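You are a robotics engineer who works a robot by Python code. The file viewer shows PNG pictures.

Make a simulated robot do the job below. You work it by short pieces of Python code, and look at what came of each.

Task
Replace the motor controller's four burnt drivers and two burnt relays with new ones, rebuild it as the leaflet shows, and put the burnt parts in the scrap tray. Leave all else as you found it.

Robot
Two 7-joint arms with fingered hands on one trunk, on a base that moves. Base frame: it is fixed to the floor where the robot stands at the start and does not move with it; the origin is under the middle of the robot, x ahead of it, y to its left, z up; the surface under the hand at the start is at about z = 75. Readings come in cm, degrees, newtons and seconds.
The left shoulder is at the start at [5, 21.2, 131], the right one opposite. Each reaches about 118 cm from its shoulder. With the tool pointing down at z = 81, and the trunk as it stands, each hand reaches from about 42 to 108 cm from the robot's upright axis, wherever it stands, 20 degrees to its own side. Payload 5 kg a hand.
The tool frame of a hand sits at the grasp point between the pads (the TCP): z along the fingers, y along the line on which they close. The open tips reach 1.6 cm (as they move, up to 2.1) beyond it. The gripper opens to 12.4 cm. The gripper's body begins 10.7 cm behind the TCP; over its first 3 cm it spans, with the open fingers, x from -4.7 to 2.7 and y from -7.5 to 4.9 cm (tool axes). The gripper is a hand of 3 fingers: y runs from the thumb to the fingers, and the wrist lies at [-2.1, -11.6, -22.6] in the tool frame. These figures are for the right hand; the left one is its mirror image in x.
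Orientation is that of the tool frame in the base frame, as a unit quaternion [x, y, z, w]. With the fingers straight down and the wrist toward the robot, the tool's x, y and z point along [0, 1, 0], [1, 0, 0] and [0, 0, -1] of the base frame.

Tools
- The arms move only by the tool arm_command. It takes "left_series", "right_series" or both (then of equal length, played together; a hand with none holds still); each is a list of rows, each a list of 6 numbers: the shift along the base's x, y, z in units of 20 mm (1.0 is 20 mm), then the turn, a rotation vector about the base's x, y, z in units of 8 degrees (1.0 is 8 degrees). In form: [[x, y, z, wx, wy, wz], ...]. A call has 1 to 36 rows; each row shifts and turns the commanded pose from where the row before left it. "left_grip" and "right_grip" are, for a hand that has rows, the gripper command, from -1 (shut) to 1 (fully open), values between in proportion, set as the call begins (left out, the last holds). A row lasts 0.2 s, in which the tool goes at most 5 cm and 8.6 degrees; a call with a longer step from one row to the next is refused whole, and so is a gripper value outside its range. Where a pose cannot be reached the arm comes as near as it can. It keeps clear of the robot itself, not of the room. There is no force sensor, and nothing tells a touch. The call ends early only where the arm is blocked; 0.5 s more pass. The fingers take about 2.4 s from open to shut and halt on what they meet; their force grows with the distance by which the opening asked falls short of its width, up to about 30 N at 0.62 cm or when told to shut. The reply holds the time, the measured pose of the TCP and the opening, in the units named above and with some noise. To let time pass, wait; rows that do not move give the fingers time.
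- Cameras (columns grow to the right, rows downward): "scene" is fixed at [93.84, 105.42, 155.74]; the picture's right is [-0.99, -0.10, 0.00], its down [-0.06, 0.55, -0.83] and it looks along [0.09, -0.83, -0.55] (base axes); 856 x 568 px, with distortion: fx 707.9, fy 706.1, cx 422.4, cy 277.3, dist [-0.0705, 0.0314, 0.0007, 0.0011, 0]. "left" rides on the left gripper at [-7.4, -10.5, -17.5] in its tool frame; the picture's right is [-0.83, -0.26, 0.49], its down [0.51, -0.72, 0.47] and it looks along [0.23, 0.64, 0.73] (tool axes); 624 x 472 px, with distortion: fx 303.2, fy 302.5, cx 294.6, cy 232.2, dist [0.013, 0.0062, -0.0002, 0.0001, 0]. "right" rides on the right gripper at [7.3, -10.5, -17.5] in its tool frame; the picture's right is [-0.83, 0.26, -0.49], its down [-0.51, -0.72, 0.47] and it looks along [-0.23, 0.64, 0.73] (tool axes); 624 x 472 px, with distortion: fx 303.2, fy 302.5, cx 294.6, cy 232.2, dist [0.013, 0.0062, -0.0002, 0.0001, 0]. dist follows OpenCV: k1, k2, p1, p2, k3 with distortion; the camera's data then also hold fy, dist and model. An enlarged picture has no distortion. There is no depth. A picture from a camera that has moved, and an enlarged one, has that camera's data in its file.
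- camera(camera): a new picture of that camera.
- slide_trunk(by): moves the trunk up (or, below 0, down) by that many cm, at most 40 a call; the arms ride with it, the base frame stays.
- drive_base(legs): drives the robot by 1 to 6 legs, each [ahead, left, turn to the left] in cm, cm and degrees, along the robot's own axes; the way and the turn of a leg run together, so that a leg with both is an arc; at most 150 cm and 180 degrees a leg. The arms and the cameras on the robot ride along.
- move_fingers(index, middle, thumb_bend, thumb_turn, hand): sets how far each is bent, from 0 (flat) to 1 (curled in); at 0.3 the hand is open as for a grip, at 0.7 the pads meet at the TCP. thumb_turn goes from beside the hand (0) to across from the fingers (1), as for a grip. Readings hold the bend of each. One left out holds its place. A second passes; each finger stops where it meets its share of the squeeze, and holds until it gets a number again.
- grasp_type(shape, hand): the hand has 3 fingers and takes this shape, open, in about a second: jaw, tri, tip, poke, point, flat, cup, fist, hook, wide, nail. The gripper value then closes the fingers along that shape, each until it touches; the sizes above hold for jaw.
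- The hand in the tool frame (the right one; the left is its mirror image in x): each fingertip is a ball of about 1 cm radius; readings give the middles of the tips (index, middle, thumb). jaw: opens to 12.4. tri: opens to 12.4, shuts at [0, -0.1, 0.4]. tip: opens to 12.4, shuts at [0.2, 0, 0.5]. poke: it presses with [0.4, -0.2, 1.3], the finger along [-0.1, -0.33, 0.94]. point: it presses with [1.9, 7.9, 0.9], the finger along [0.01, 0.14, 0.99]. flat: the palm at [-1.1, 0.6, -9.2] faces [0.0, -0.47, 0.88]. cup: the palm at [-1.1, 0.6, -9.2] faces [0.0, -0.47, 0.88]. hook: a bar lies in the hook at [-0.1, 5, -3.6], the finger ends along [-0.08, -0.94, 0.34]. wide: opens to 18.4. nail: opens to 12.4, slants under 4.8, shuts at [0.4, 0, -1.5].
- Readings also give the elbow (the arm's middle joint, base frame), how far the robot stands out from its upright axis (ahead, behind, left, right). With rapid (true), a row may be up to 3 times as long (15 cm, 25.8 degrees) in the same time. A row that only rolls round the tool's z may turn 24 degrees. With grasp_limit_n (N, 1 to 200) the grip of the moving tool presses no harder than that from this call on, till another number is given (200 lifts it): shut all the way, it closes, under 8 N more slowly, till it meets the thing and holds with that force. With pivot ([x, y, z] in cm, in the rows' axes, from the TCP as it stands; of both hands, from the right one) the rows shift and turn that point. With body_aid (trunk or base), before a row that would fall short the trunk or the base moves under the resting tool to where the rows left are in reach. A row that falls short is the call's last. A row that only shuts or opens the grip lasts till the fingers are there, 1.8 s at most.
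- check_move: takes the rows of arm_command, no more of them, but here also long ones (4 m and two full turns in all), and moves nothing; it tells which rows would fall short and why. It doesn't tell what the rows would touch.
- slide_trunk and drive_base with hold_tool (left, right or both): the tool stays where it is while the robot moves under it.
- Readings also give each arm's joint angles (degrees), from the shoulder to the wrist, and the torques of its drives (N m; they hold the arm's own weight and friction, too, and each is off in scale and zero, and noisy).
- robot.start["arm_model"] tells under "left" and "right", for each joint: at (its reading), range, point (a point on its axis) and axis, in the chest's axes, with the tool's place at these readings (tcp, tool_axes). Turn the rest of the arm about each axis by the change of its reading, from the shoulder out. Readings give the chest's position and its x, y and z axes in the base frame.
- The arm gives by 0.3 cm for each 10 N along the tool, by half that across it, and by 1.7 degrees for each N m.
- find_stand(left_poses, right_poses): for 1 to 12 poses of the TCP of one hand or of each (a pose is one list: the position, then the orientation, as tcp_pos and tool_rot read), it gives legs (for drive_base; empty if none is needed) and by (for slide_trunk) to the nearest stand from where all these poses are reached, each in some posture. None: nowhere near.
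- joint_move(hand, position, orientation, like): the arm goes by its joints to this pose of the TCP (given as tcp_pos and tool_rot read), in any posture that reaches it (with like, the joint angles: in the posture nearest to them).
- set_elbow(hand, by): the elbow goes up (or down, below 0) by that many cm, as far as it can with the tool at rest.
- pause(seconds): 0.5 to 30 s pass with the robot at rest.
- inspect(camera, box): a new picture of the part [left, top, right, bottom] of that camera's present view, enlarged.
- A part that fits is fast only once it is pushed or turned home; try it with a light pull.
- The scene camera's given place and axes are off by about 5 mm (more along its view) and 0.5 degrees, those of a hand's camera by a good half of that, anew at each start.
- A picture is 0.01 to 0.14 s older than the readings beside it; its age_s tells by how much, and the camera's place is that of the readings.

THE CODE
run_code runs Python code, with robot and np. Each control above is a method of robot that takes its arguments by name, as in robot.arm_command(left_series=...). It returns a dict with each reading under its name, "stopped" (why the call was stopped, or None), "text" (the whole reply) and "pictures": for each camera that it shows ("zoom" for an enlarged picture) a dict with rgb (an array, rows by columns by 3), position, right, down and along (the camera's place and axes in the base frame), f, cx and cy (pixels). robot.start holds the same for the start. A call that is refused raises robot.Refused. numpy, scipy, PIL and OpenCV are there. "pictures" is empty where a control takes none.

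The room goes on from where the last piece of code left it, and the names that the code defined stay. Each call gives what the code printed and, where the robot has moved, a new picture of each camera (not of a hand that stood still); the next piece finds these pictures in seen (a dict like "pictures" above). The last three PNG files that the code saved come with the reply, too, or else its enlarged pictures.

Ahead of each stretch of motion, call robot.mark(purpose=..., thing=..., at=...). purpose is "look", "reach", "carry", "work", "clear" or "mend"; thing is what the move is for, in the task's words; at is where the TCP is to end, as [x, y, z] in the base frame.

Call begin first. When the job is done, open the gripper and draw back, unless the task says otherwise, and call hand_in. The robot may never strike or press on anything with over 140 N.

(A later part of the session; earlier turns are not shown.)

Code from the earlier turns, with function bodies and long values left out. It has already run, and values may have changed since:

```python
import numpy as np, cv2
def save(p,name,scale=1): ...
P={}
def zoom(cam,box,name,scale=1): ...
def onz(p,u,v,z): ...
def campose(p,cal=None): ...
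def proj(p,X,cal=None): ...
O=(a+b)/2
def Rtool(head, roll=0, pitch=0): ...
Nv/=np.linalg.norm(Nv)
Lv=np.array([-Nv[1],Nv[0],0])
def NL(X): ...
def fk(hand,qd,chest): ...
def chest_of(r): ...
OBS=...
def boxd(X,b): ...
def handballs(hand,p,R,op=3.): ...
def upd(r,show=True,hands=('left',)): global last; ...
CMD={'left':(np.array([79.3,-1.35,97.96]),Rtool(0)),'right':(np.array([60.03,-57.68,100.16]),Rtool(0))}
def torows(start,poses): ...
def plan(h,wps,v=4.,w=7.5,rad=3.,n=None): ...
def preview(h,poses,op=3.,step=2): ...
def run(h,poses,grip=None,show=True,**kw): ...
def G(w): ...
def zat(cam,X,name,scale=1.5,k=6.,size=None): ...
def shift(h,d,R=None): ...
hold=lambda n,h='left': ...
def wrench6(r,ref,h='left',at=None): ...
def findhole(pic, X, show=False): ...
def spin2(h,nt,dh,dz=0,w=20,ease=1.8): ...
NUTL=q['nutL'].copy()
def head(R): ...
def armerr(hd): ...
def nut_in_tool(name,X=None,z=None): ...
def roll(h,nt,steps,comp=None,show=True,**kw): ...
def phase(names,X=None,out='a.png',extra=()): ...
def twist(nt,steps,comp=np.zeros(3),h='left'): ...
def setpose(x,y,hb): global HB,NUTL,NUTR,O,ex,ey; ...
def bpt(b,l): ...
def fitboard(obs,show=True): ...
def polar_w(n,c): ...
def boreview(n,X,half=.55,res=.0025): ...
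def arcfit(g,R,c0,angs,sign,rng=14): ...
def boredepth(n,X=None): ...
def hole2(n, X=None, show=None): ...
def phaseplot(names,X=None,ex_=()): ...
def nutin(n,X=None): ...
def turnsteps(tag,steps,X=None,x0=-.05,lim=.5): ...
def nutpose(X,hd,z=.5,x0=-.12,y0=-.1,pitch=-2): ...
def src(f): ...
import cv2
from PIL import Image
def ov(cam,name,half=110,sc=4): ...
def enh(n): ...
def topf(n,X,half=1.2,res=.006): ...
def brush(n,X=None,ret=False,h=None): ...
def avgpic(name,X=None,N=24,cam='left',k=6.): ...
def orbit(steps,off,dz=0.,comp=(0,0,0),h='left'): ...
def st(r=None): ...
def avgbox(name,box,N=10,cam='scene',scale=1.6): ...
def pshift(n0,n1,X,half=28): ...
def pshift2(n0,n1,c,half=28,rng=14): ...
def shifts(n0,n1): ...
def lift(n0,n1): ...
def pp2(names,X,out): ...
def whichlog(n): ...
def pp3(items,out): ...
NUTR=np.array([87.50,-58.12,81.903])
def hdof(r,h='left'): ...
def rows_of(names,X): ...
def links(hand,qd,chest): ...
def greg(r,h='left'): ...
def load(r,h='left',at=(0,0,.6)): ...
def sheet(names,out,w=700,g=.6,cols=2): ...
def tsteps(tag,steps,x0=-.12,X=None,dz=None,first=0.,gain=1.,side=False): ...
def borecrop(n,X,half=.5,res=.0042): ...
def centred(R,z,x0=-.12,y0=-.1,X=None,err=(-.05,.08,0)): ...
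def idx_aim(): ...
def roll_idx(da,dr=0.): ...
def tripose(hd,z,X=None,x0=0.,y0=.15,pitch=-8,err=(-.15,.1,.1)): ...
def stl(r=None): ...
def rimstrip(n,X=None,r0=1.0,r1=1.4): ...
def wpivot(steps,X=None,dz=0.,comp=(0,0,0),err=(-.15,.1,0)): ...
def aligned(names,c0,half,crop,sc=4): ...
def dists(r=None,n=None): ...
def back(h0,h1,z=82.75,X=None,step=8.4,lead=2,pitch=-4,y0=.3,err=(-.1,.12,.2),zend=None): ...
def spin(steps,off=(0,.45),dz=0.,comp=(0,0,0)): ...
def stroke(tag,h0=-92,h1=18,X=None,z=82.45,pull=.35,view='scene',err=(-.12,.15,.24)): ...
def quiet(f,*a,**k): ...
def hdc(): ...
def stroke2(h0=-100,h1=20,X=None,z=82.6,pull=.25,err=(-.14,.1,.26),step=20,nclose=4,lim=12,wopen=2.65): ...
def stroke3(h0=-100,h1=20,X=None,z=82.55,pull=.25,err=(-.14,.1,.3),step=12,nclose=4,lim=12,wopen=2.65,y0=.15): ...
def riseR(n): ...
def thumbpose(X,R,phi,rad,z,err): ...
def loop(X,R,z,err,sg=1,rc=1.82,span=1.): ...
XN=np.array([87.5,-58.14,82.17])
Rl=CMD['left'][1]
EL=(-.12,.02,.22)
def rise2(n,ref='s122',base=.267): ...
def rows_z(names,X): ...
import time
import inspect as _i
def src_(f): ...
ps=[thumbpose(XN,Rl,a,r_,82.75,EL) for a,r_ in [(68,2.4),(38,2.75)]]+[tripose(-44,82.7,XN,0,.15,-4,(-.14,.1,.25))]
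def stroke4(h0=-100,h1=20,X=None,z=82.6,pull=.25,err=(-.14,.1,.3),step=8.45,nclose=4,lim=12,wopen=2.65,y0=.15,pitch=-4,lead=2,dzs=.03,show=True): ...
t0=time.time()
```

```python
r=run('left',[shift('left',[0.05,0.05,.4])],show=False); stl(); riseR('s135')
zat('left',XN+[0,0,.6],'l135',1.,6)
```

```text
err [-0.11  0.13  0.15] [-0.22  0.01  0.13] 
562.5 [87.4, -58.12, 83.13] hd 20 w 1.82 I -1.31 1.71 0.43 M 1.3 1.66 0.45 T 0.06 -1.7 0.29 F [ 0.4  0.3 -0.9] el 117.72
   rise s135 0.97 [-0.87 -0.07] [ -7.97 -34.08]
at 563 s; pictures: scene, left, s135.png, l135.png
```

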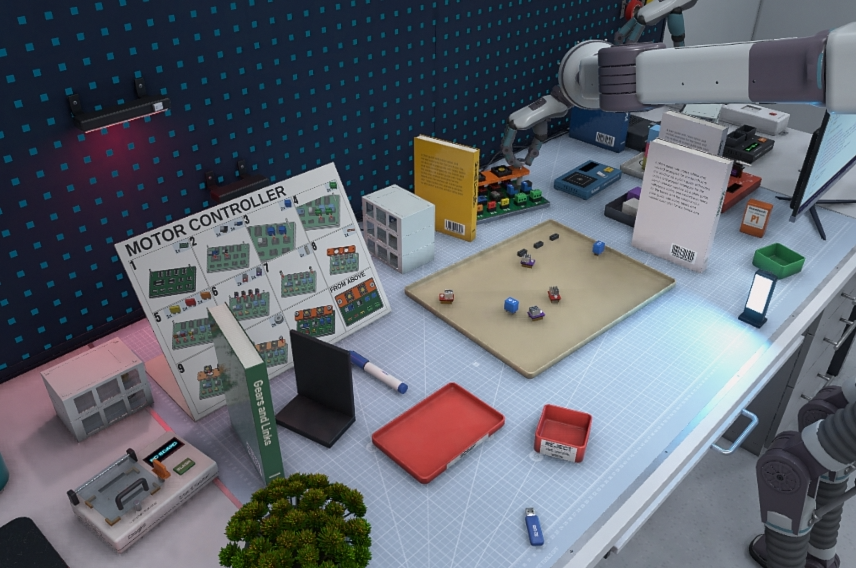

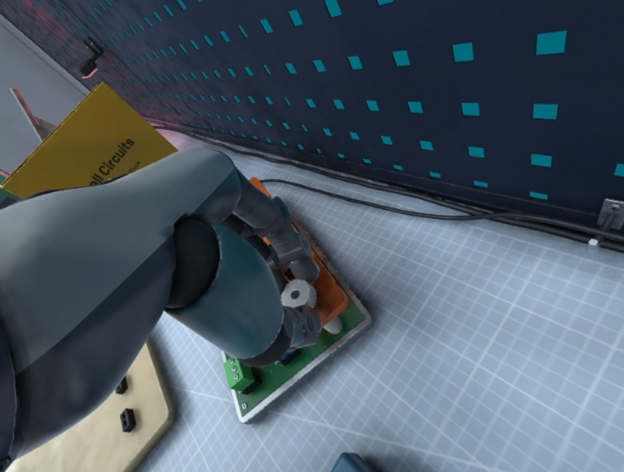

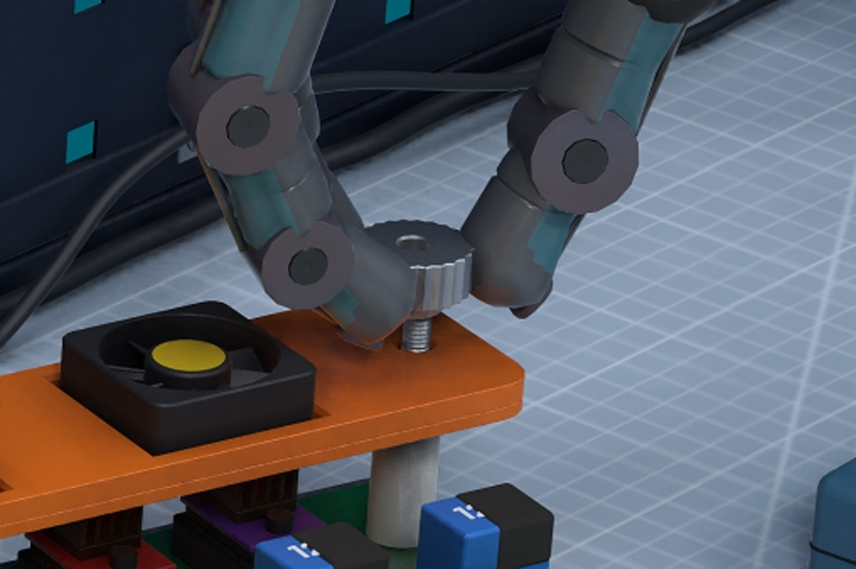

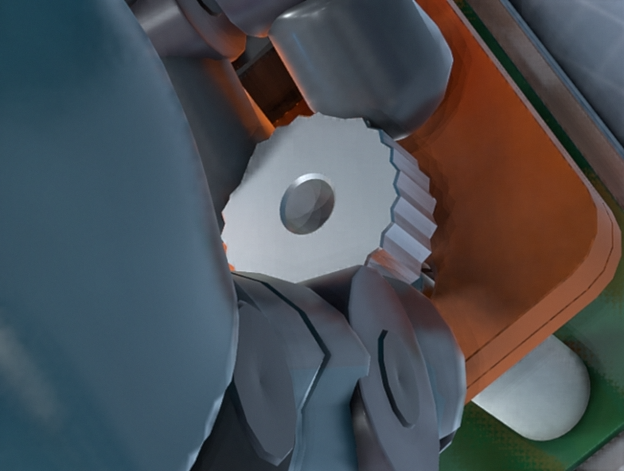

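```python
def planview(p,z=75.0,Nr=(40,122),Lr=(-30,100),res=.1,grid=5):
    if isinstance(p,str): p=P[p]
    p=dict(p,scale=1)
    Ls=np.arange(Lr[1],Lr[0],-res); Ns=np.arange(Nr[1],Nr[0],-res); LL,NN=np.meshgrid(Ls,Ns)
    pts=NN.reshape(-1,1)*Nv+LL.reshape(-1,1)*Lv+[0,0,z]
    o,R=campose(p,None); front=((pts-o)@R.T)[:,2]>2
    uv=proj(p,pts).astype(np.float32); uv[~front]=-99
    im=cv2.remap(np.clip(p['rgb'],0,255).astype(np.uint8),uv[:,0].reshape(LL.shape),uv[:,1].reshape(LL.shape),cv2.INTER_CUBIC).copy()
    for n in np.arange(np.ceil(Nr[0]/grid)*grid,Nr[1],grid):
        for l in np.arange(np.ceil(Lr[0]/grid)*grid,Lr[1],grid):
            u,v=int((Lr[1]-l)/res),int((Nr[1]-n)/res); cv2.circle(im,(u,v),1,(255,255,0),-1)
            if n%10==0 and l%10==0: cv2.putText(im,'%d,%d'%(n,l),(u+2,v-2),0,.32,(255,255,0),1)
    return im
zoom('scene',[400,110,700,310],'sA',1.)
Image.fromarray(planview('sA',Nr=(55,122),Lr=(-30,62),res=.08)).save('pv1.png')
rr_=robot.camera(camera='right')['pictures']['right']; P['rA']=dict(rr_,cam='right',scale=1)
Image.fromarray(planview('rA',Nr=(55,122),Lr=(-30,62),res=.08)).save('pv2.png')
save(P['rA'],'rA.png',1.5)
print(NL(O),NL(NUTR),NL(NUTL))
```

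```text
[97.109 24.131  0.   ] [104.343  12.115  81.903] [109.884  30.098  81.904]
at 563 s; pictures: pv1.png, pv2.png, rA.png
```

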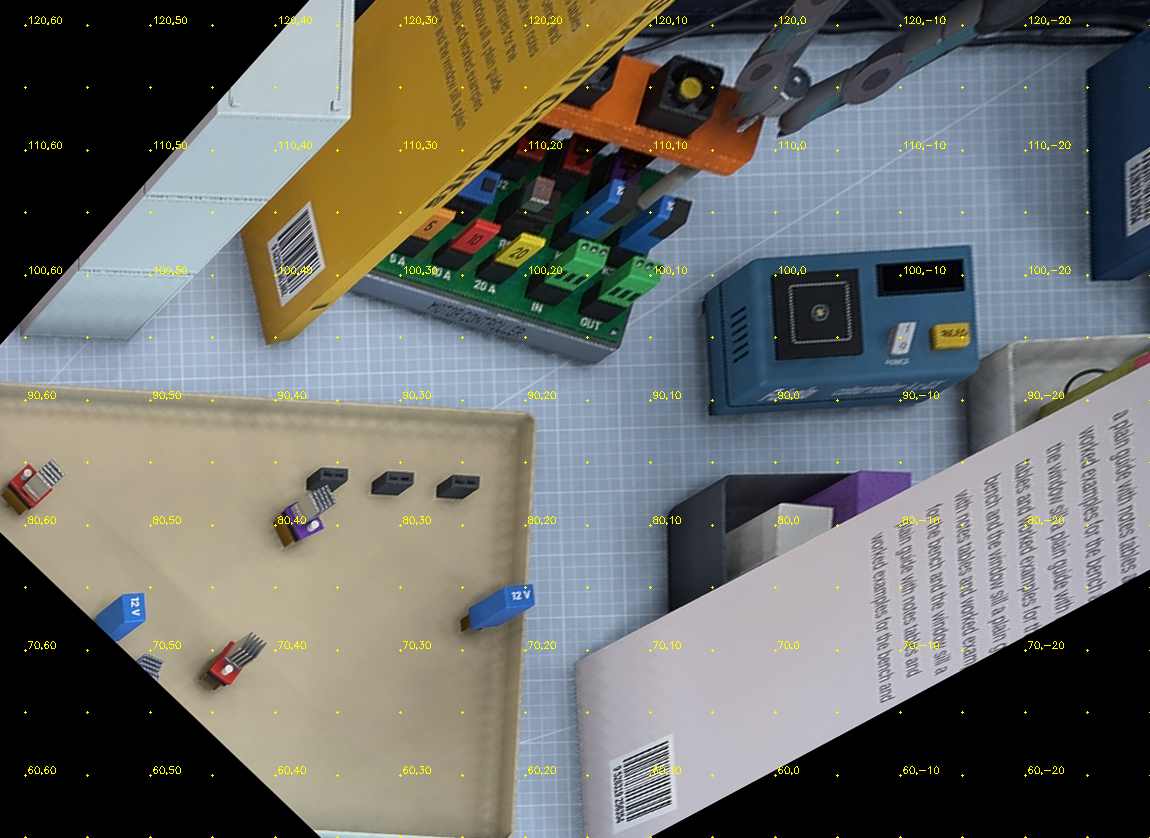

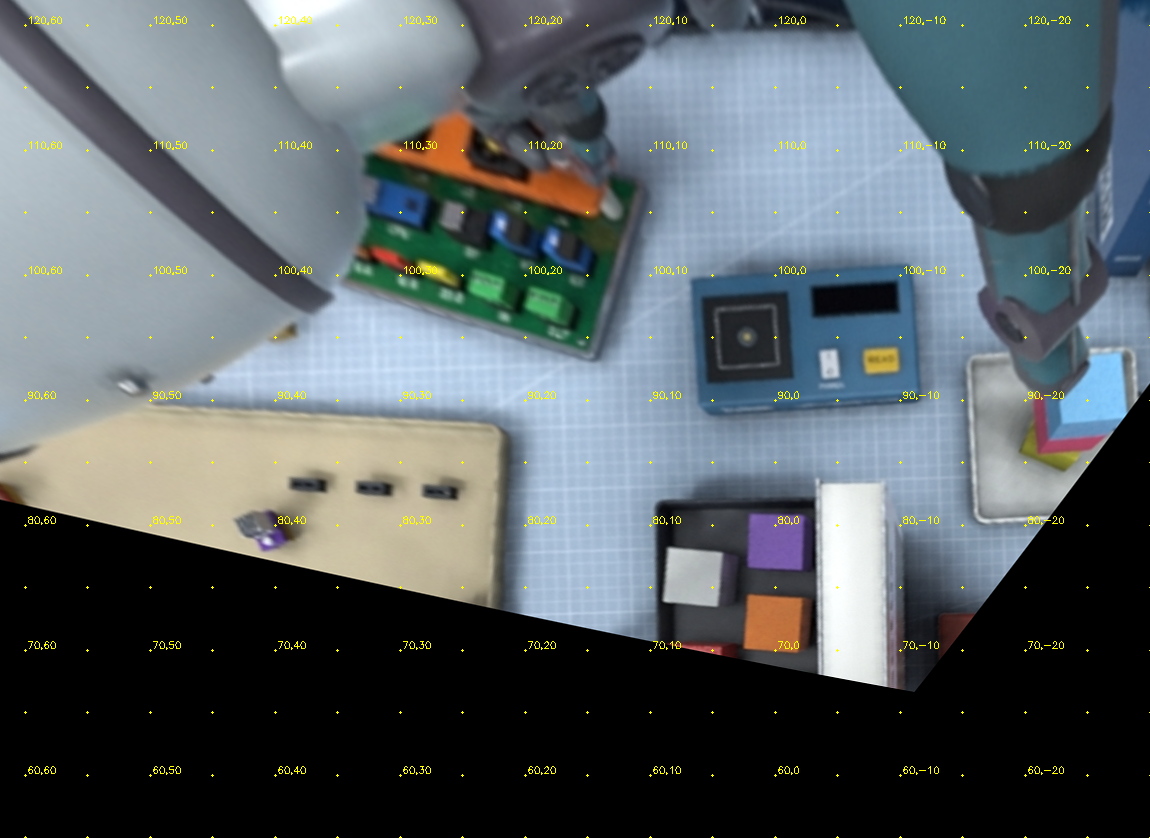

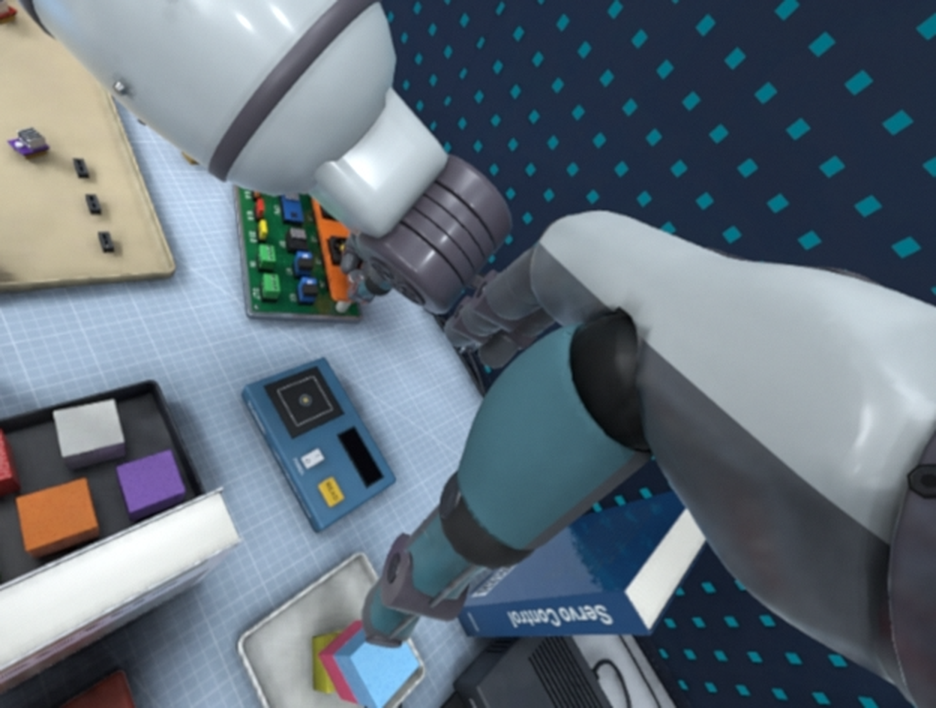

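```python
def fromNL(n,l,z): return n*Nv+l*Lv+np.array([0,0,z])
c=chest_of(last); p_,R_,pts_,_=fk('left',np.array(last['left_joint angles']),c)
print('shoulder',NL(pts_[1]),'elbow',NL(pts_[3]),'wrist',NL(pts_[5]),last['left_joint angles'],last['trunk travel left (down, up)'])
print([j['range'] for j in robot.start['arm_model']['left']['joints']] if 'joints' in robot.start['arm_model']['left'] else robot.start['arm_model']['left'].keys())
for nm,(n_,l_),hd in [('a',(108,2),-45),('b',(108,-4),-45),('c',(108,-10),-45),('d',(60,34),-45),('e',(60,40),-45),('f',(60,46),-45)]:
    tg=(fromNL(n_,l_,77.1),Rtool(hd,0,-2))
    ps=plan('left',[(CMD['left'][0]+[0,0,8],CMD['left'][1]),(tg[0]+[0,0,12],tg[1]),tg])
    print(nm,np.round(tg[0],1),end=' '); preview('left',ps)
```

```text
shoulder [ 20.193  35.057 130.974] elbow [ 66.069  31.921 117.308] wrist [ 95.891   1.64  104.808] [94.0, 1.6, -96.7, 48.7, 44.5, -90.9, 115.9] [-49.6, 6.8]
dict_keys(['at', 'range', 'point', 'axis', 'slides', 'tcp', 'tool_axes'])
a [ 83.8 -68.2  77.1] rows 15 min clearance (np.float64(4.8), 'wall') at row 11 final q [  91.    3. -100.   47.   46.  -45.   64.] elbow [ 65.414  33.163 115.08 ] min j4 47 max|j6| 94
b [ 79.9 -72.8  77.1] rows 15 min clearance (np.float64(3.9), 'wbook') at row 14 final q [ 90.  -5. -99.  37.  48. -45.  61.] elbow [ 64.423  26.334 114.58 ] min j4 37 max|j6| 94
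c [ 76.  -77.4  77.1] rows 15 min clearance (np.float64(1.5), 'wbook2') at row 14 final q [ 88. -19. -96.  15.  52. -41.  51.] elbow [ 60.698  15.48  114.321] min j4 15 max|j6| 94
d [ 67.8 -12.8  77.1] rows 19 min clearance (np.float64(4.6), 'wbook') at row 10 final q [  89.   63. -121.  135.    1.  -66.  100.] elbow [ 43.057  75.847 120.271] min j4 50 max|j6| 97
e [71.6 -8.2 77.1] rows 20 min clearance (np.float64(5.0), 'wbook') at row 10 final q [  89.   72. -121.  134.   -0.  -57.   97.] elbow [ 37.159  79.161 122.722] min j4 50 max|j6| 97
f [75.5 -3.6 77.1] rows 20 min clearance (np.float64(6.1), 'wbook') at row 9 final q [  90.   79. -122.  132.   -0.  -48.   93.] elbow [ 31.684  81.261 125.121] min j4 50 max|j6| 97
at 563 s; pictures: none, as the robot has not moved
```

```python
print(robot.start['arm_model']['left']['range'])
PC=fromNL(62,33,75.14); NP1=fromNL(62,26.5,75.14); NP2=fromNL(62,39.5,75.14); print(PC,NP1,NP2)
p0,R0=CMD['left']; Rt=Rtool(-62,0,-3)
wps=[(p0+[0,0,4.5],R0),(fromNL(86,27,88),Rtool(-40,0,-4)),(NP1+[0,0,7],Rt),(NP1+[0,0,2.9],Rt)]
ps=plan('left',wps,v=3.6,w=7,rad=3.); preview('left',ps)
print(robot.check_move(left_series=torows(CMD['left'],ps))['text'])
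print(np.round([p[0] for p in ps[:5]],2))
```

```text
[[-66.0, 170.0], [-23.0, 147.0], [-147.0, 147.0], [2.0, 144.0], [-164.0, 164.0], [-115.0, 115.0], [-172.0, 172.0]]
[ 68.651 -14.832  75.14 ] [ 64.454 -19.796  75.14 ] [72.848 -9.869 75.14 ]
rows 19 min clearance (np.float64(3.5), 'wbook') at row 11 final q [  89.   57. -118.  133.    4.  -58.   88.] elbow [ 47.224  72.912 119.252] min j4 50 max|j6| 94
every row is in reach
left fingertips at the last pose, as now bent (base frame): [[64.0, -21.9, 77.8], [66.3, -20.6, 77.8], [63.5, -18.1, 77.7]]
[[ 87.51 -58.25  84.4 ]
 [ 87.4  -57.66  87.1 ]
 [ 86.89 -54.97  87.55]
 [ 86.38 -52.28  87.61]
 [ 85.88 -49.59  87.67]]
at 563 s; pictures: scene
```

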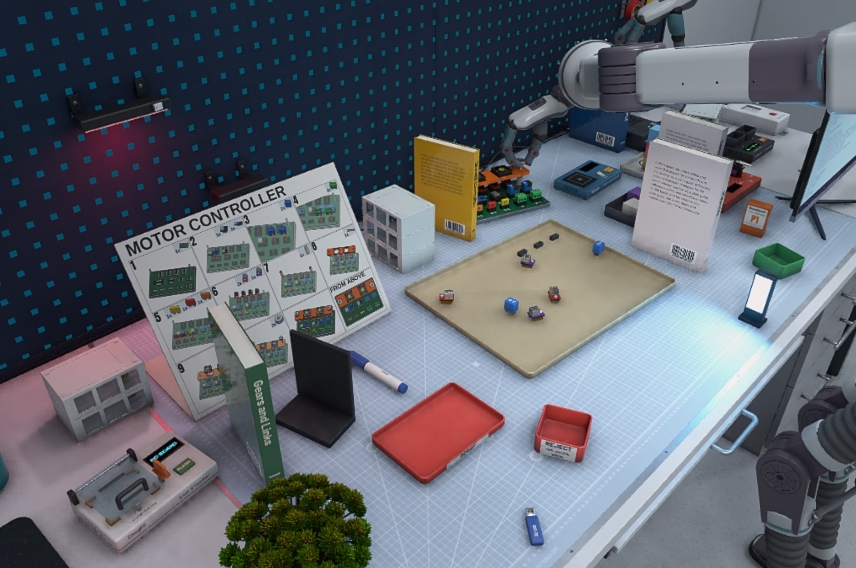

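```python
wps=[(p0+[0,0,5],R0),(fromNL(84,30,88.5),Rtool(-45,0,-4)),(NP1+[0,0,7],Rt),(NP1+[0,0,2.9],Rt)]
ps=plan('left',wps,v=3.4,w=7,rad=3.); preview('left',ps)
robot.mark(purpose='carry',thing='right thumb nut',at=list(np.round(NP1+[0,0,2.1],1)))
r=run('left',[shift('left',[0,0,.5])]+ps,show=False); stl()
zat('scene',NP1+[0,0,1.5],'s136',1.,10); zat('left',NP1+[0,0,2.3],'l136',1.,5)
```

```text
rows 20 min clearance (np.float64(5.5), 'wbook') at row 15 final q [  89.   57. -117.  133.    4.  -58.   87.] elbow [ 46.935  73.025 118.959] min j4 49 max|j6| 94
  err [-0.12  0.17  0.12] [ 0.06 -0.06  0.24] 
567.2 [64.33, -19.63, 78.16] hd -62 w 1.82 I -1.22 1.78 0.39 M 1.23 1.67 0.45 T 0.06 -1.7 0.29 F [ 0.3 -0.8 -0.6] el 118.79
at 567 s; pictures: scene, left, s136.png, l136.png
```

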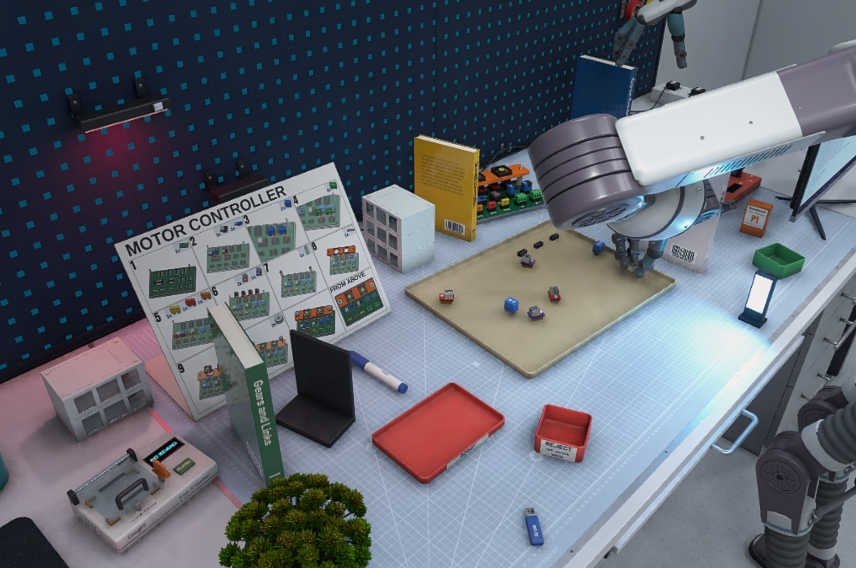

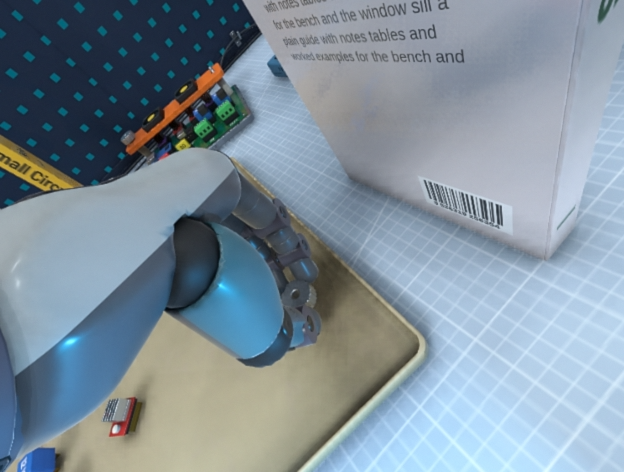

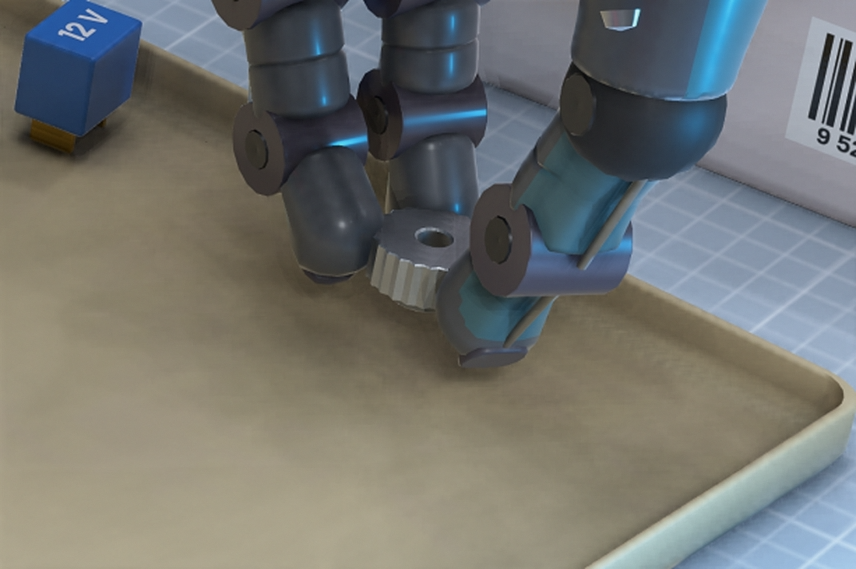

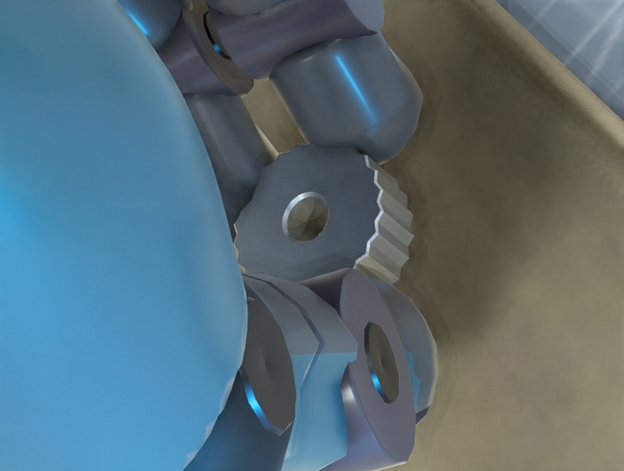

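```python
r=run('left',[shift('left',[0.06,-.08,-.6]),shift('left',[0.1,-.13,-.98])],show=False); stl()
zat('scene',NP1+[0,0,1.5],'s137',1.,10); zat('left',NP1+[0,0,1.5],'l137',1.,5)
```

```text
err [-0.08  0.13  0.08] [ 0.06 -0.06  0.24] 
567.8 [64.47, -19.8, 77.14] hd -62 w 1.82 I -1.22 1.78 0.39 M 1.23 1.67 0.45 T 0.06 -1.7 0.29 F [-0.2 -0.6 -0.8] el 118.23
at 568 s; pictures: scene, left, s137.png, l137.png
```

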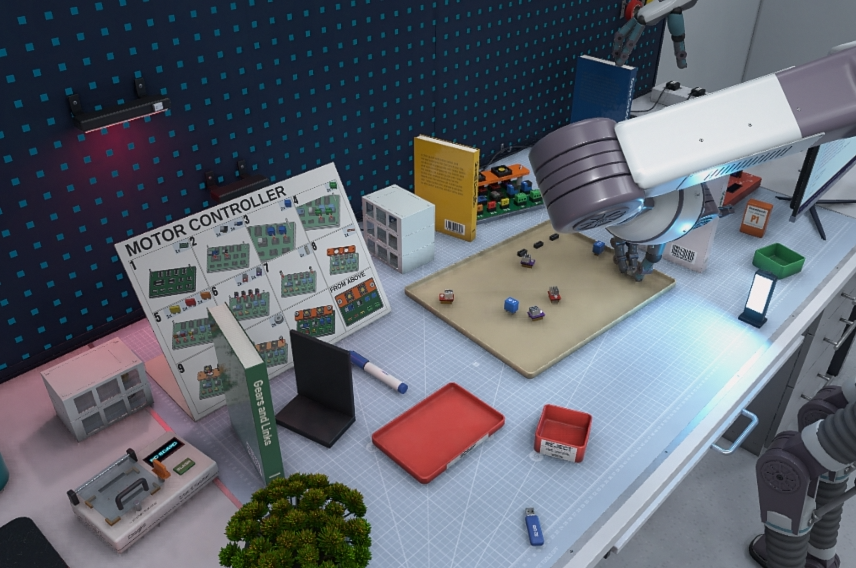

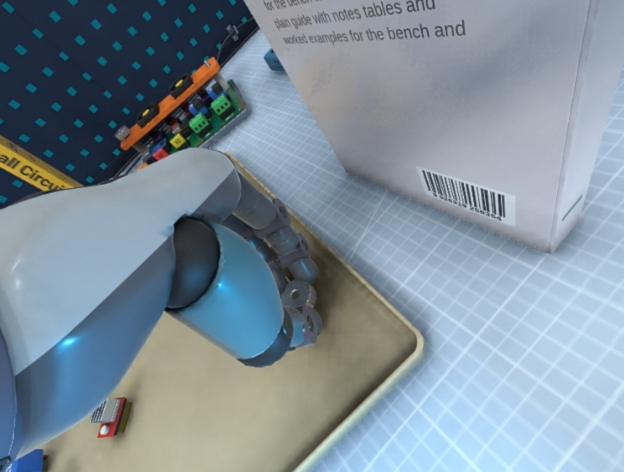

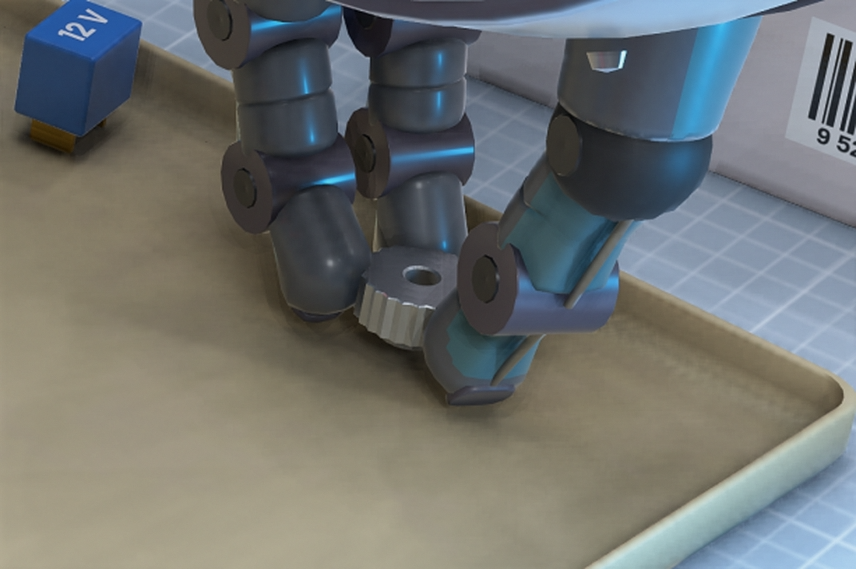

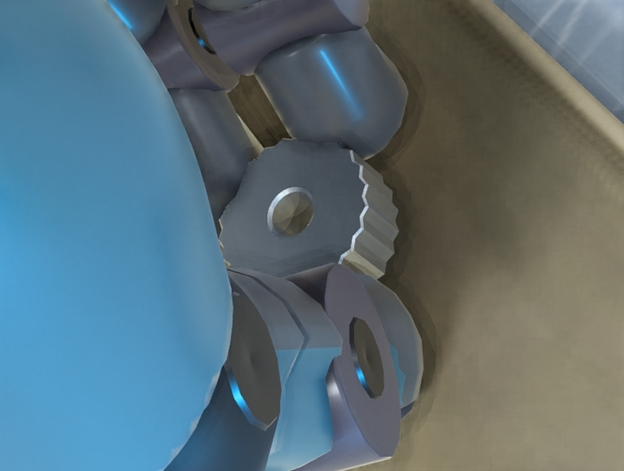

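```python
r=run('left',[shift('left',[0,0,-.2])],show=False); stl()
zat('scene',NP1+[0,0,1.5],'s138',1.,10)
```

```text
err [0.01 0.11 0.32] [ 0.06 -0.06  0.24] 
568.3 [64.56, -19.82, 77.18] hd -62 w 1.82 I -1.22 1.78 0.39 M 1.23 1.67 0.45 T 0.06 -1.7 0.29 F [-0.2  0.8  3.9] el 118.23
at 568 s; pictures: scene, s138.png
```

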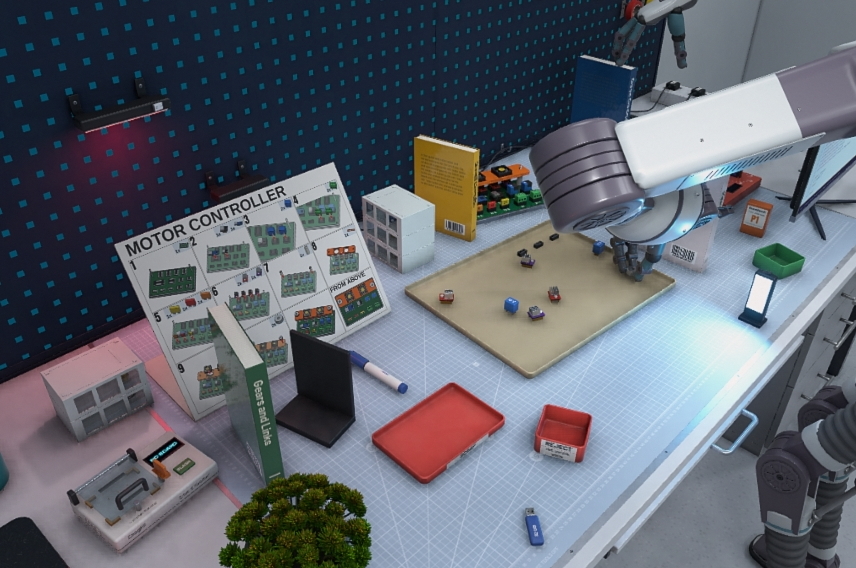

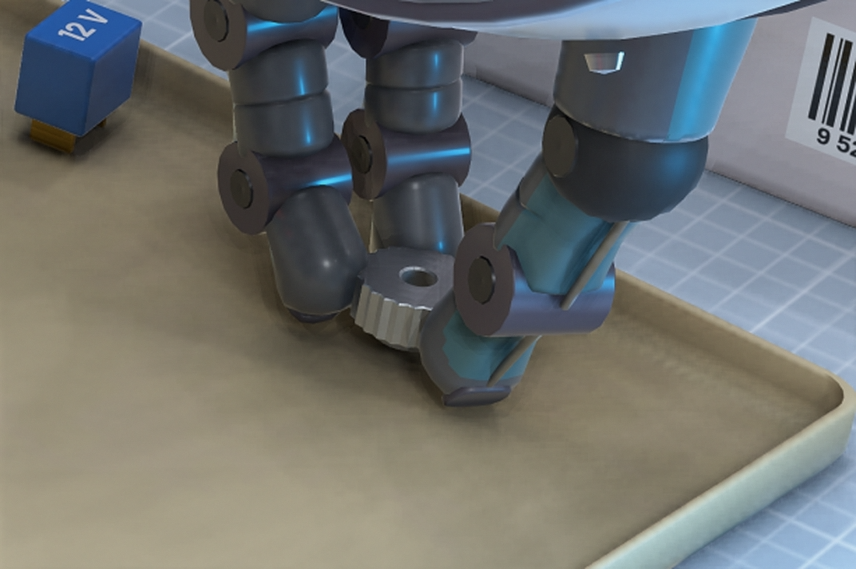

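```python
robot.mark(purpose='clear',thing='right thumb nut',at=list(np.round(NP1+[0,0,2.2],1)))
s_=shift('left',[0,0,.17]); r=run('left',[s_,s_,s_],grip=G(3.0),show=False); stl()
zat('scene',NP1+[0,0,1.5],'s139',1.,10); zat('left',NP1+[0,0,1.5],'l139',1.,5)
```

```text
err [0.02 0.1  0.18] [ 0.06 -0.05  0.38] 
569.4 [64.57, -19.83, 77.21] hd -62 w 2.89 I -1.2 2.43 0.55 M 1.25 2.29 0.54 T -0.01 -2.33 0.3 F [ 0.5 -1.8  0.1] el 118.6
at 569 s; pictures: scene, left, s139.png, l139.png
```

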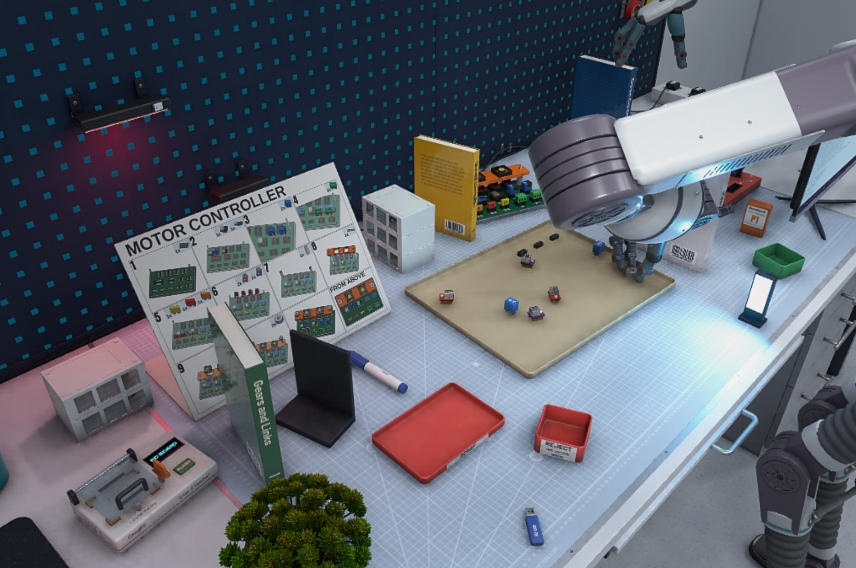

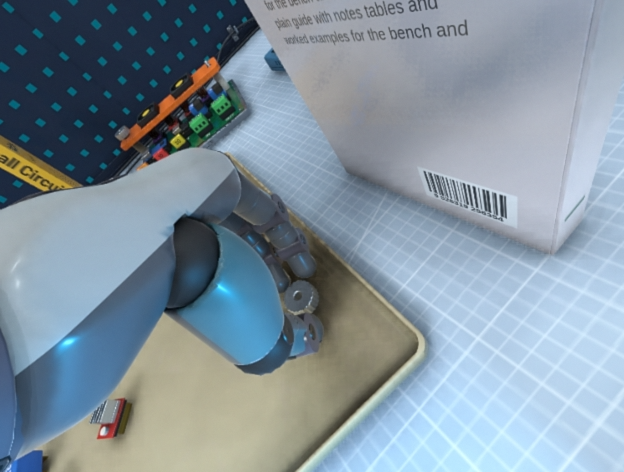

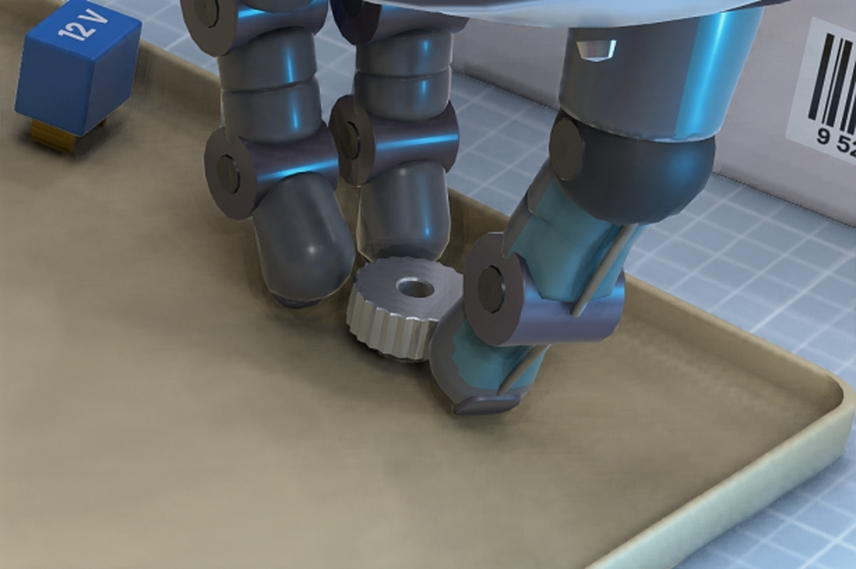

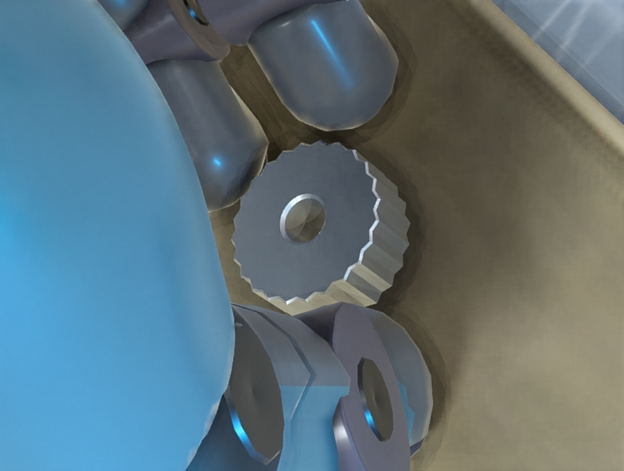

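```python
N1=onz('l139',302,218,76.66); print(N1,NL(N1))
for hd in range(-100,50,10):
    p,R=tripose(hd,82.5,NUTL,0,.2,-4,(0,0,0))
    bs=handballs('left',p,R,3.)
    d=[(round(boxd(c_,OBS['ybook'])-r_,1),i) for i,(c_,r_) in enumerate(bs)]; w_=[(round(boxd(c_,OBS['wall'])-r_,1),i) for i,(c_,r_) in enumerate(bs)]
    print(hd,min(d),min(w_))
zoom('scene',[400,120,520,250],'sB',1.3)
zoom('left',[0,60,300,290],'lB',1.5)
```

```text
[ 64.65  -20.051  76.66 ] [62.314 26.432 76.66 ]
-100 (np.float64(-1.5), 4) (np.float64(4.7), 9)
-90 (np.float64(-1.0), 4) (np.float64(4.3), 9)
-80 (np.float64(-0.7), 3) (np.float64(3.9), 9)
-70 (np.float64(-0.6), 3) (np.float64(3.6), 9)
-60 (np.float64(0.1), 3) (np.float64(3.4), 9)
-50 (np.float64(1.1), 3) (np.float64(3.3), 9)
-40 (np.float64(2.5), 3) (np.float64(3.2), 9)
-30 (np.float64(4.1), 3) (np.float64(3.3), 9)
-20 (np.float64(4.1), 6) (np.float64(3.4), 9)
-10 (np.float64(3.9), 6) (np.float64(3.6), 9)
0 (np.float64(3.5), 9) (np.float64(3.9), 9)
10 (np.float64(3.1), 9) (np.float64(4.3), 9)
20 (np.float64(2.7), 9) (np.float64(4.7), 9)
30 (np.float64(2.5), 9) (np.float64(3.4), 0)
40 (np.float64(2.4), 9) (np.float64(1.0), 0)
at 569 s; pictures: sB.png, lB.png
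```

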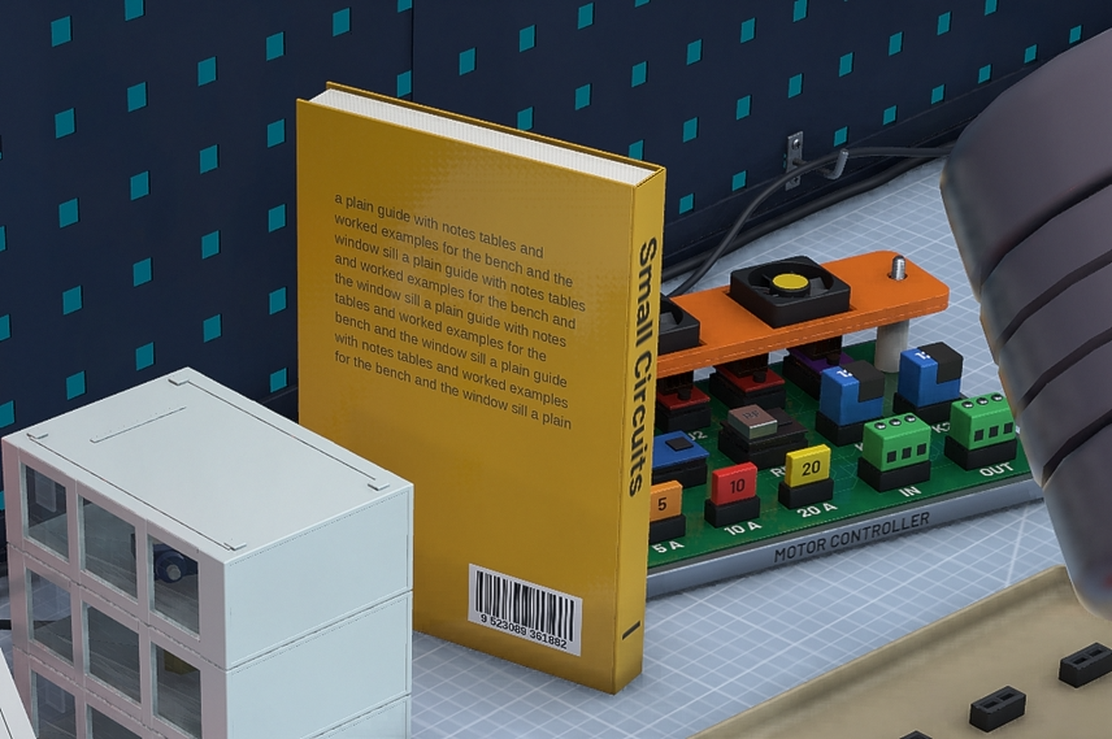

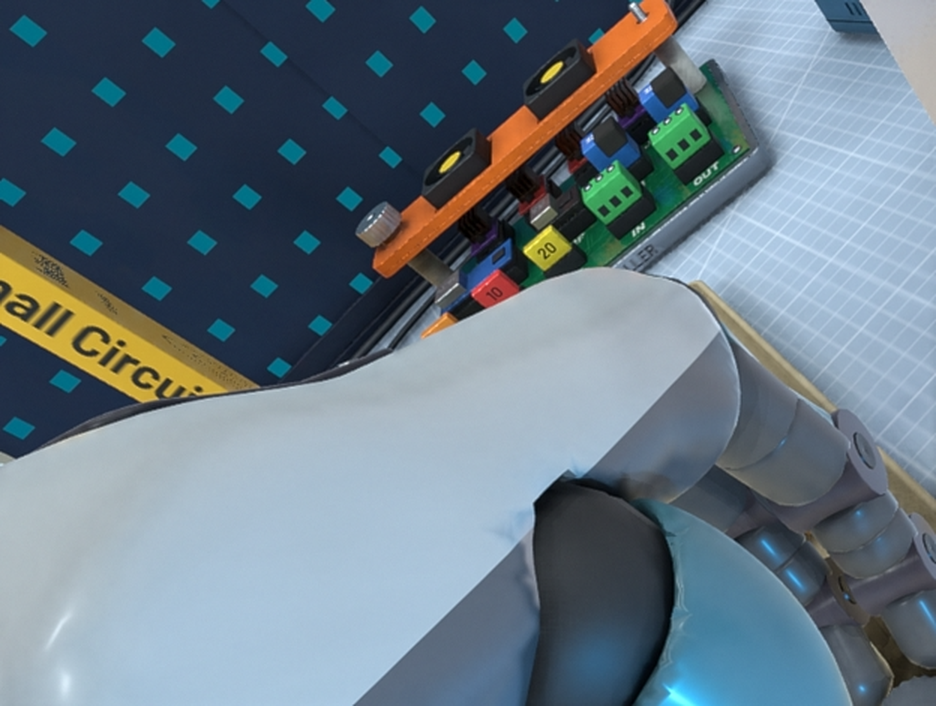

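```python
b1=onz('sB',612,693,75.); b2=onz('sB',640,672,75.); print(NL(b1),NL(b2))
for zt in (96.,96.4,96.8,97.2):
    print(zt,[np.round(NL(onz('sB',u,v,zt))[:2],1) for u,v in [(634,188),(666,168),(328,82),(297,99)]])
```

```text
[94.599 40.648 75.   ] [94.953 38.657 75.   ]
96.0 [array([95.1, 40.1]), array([95.5, 37.9]), array([110.2,  41.2]), array([109.7,  43.2])]
96.4 [array([94.5, 40.7]), array([94.9, 38.6]), array([109.4,  41.9]), array([109. ,  43.9])]
96.8 [array([93.8, 41.4]), array([94.3, 39.3]), array([108.7,  42.6]), array([108.3,  44.6])]
97.2 [array([93.2, 42.1]), array([93.6, 40. ]), array([108. ,  43.2]), array([107.6,  45.2])]
at 569 s; pictures: none, as the robot has not moved
```

```python
OBS.pop('ybook',None)
for i in range(4):
    n0=94.4+i*3.8; n1=n0+3.8; OBS['ybook%d'%i]=((n0,n1),(38.5+(n0-94.9)*.2275,40.8+(n1-94.5)*.2275),96.5)
ELf=(-.18,.12,0.)
p0,R0=CMD['left']; tg=tripose(-62,85.0,NUTL,0,.2,-4,ELf)
wps=[(p0+[0,0,7],R0),(fromNL(84,30,88),Rtool(-50,0,-4)),(tg[0]+[0,0,3],tg[1]),tg]
ps=plan('left',wps,v=3.8,w=7,rad=3.); preview('left',ps)
sw_=[tripose(h_,82.5,NUTL,0,.2,-4,ELf) for h_ in np.arange(-70,36,7.5)]; preview('left',ps+sw_)
print(robot.check_move(left_series=torows(CMD['left'],ps+sw_))['text'])
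```

```text
rows 17 min clearance (np.float64(3.0), 'ybook1') at row 16 final q [ 106.   30. -116.   64.   81.  -24.   26.] elbow [ 63.401  55.716 126.281] min j4 64 max|j6| 60
rows 32 min clearance (np.float64(0.4), 'ybook1') at row 17 final q [ 100.    4. -117.   34.   68.  -81.  116.] elbow [ 67.204  34.65  120.814] min j4 34 max|j6| 81
every row is in reach
left fingertips at the last pose, as now bent (base frame): [[105.9, -47.7, 82.2], [104.5, -45.8, 82.2], [101.3, -49.5, 82.1]]
at 569 s; pictures: scene
```

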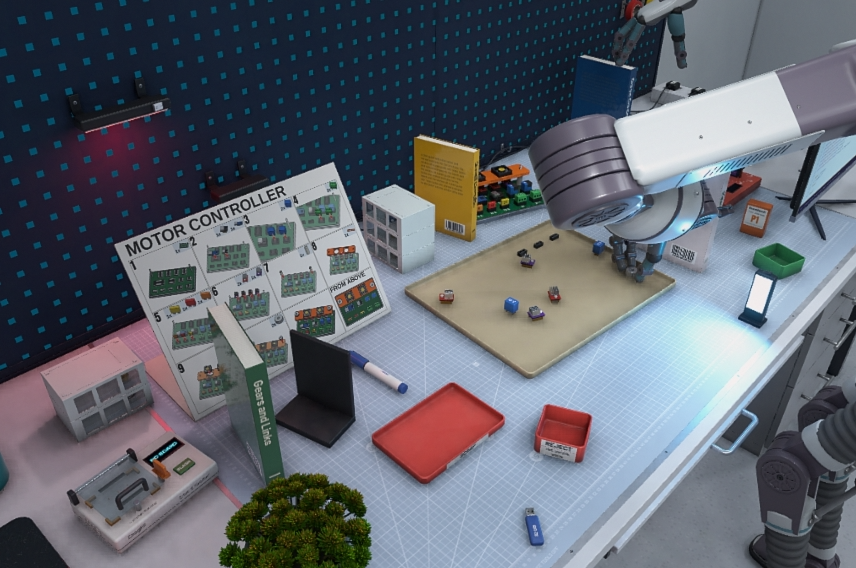

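```python
robot.mark(purpose='reach',thing='left thumb nut',at=[103.3,-48.0,82.5])
r=run('left',ps,grip=G(3.2),show=False); stl()
zat('left',NUTL,'l140',1.3,5); zoom('scene',[400,60,580,200],'s140',1.2)
rr_=robot.camera(camera='right')['pictures']['right']; P['r140']=dict(rr_,cam='right',scale=1.5); save(P['r140'],'r140.png',1.5)
```

```text
err [-0.08  0.25  0.14] [-0.06  0.16  0.26] 
573.3 [103.33, -47.63, 85.14] hd -62 w 3.19 I -1.14 2.48 0.49 M 1.21 2.46 0.5 T 0.03 -2.83 0.39 F [-0.1  0.1  0.3] el 125.8
at 573 s; pictures: scene, left, l140.png, s140.png, r140.png
```

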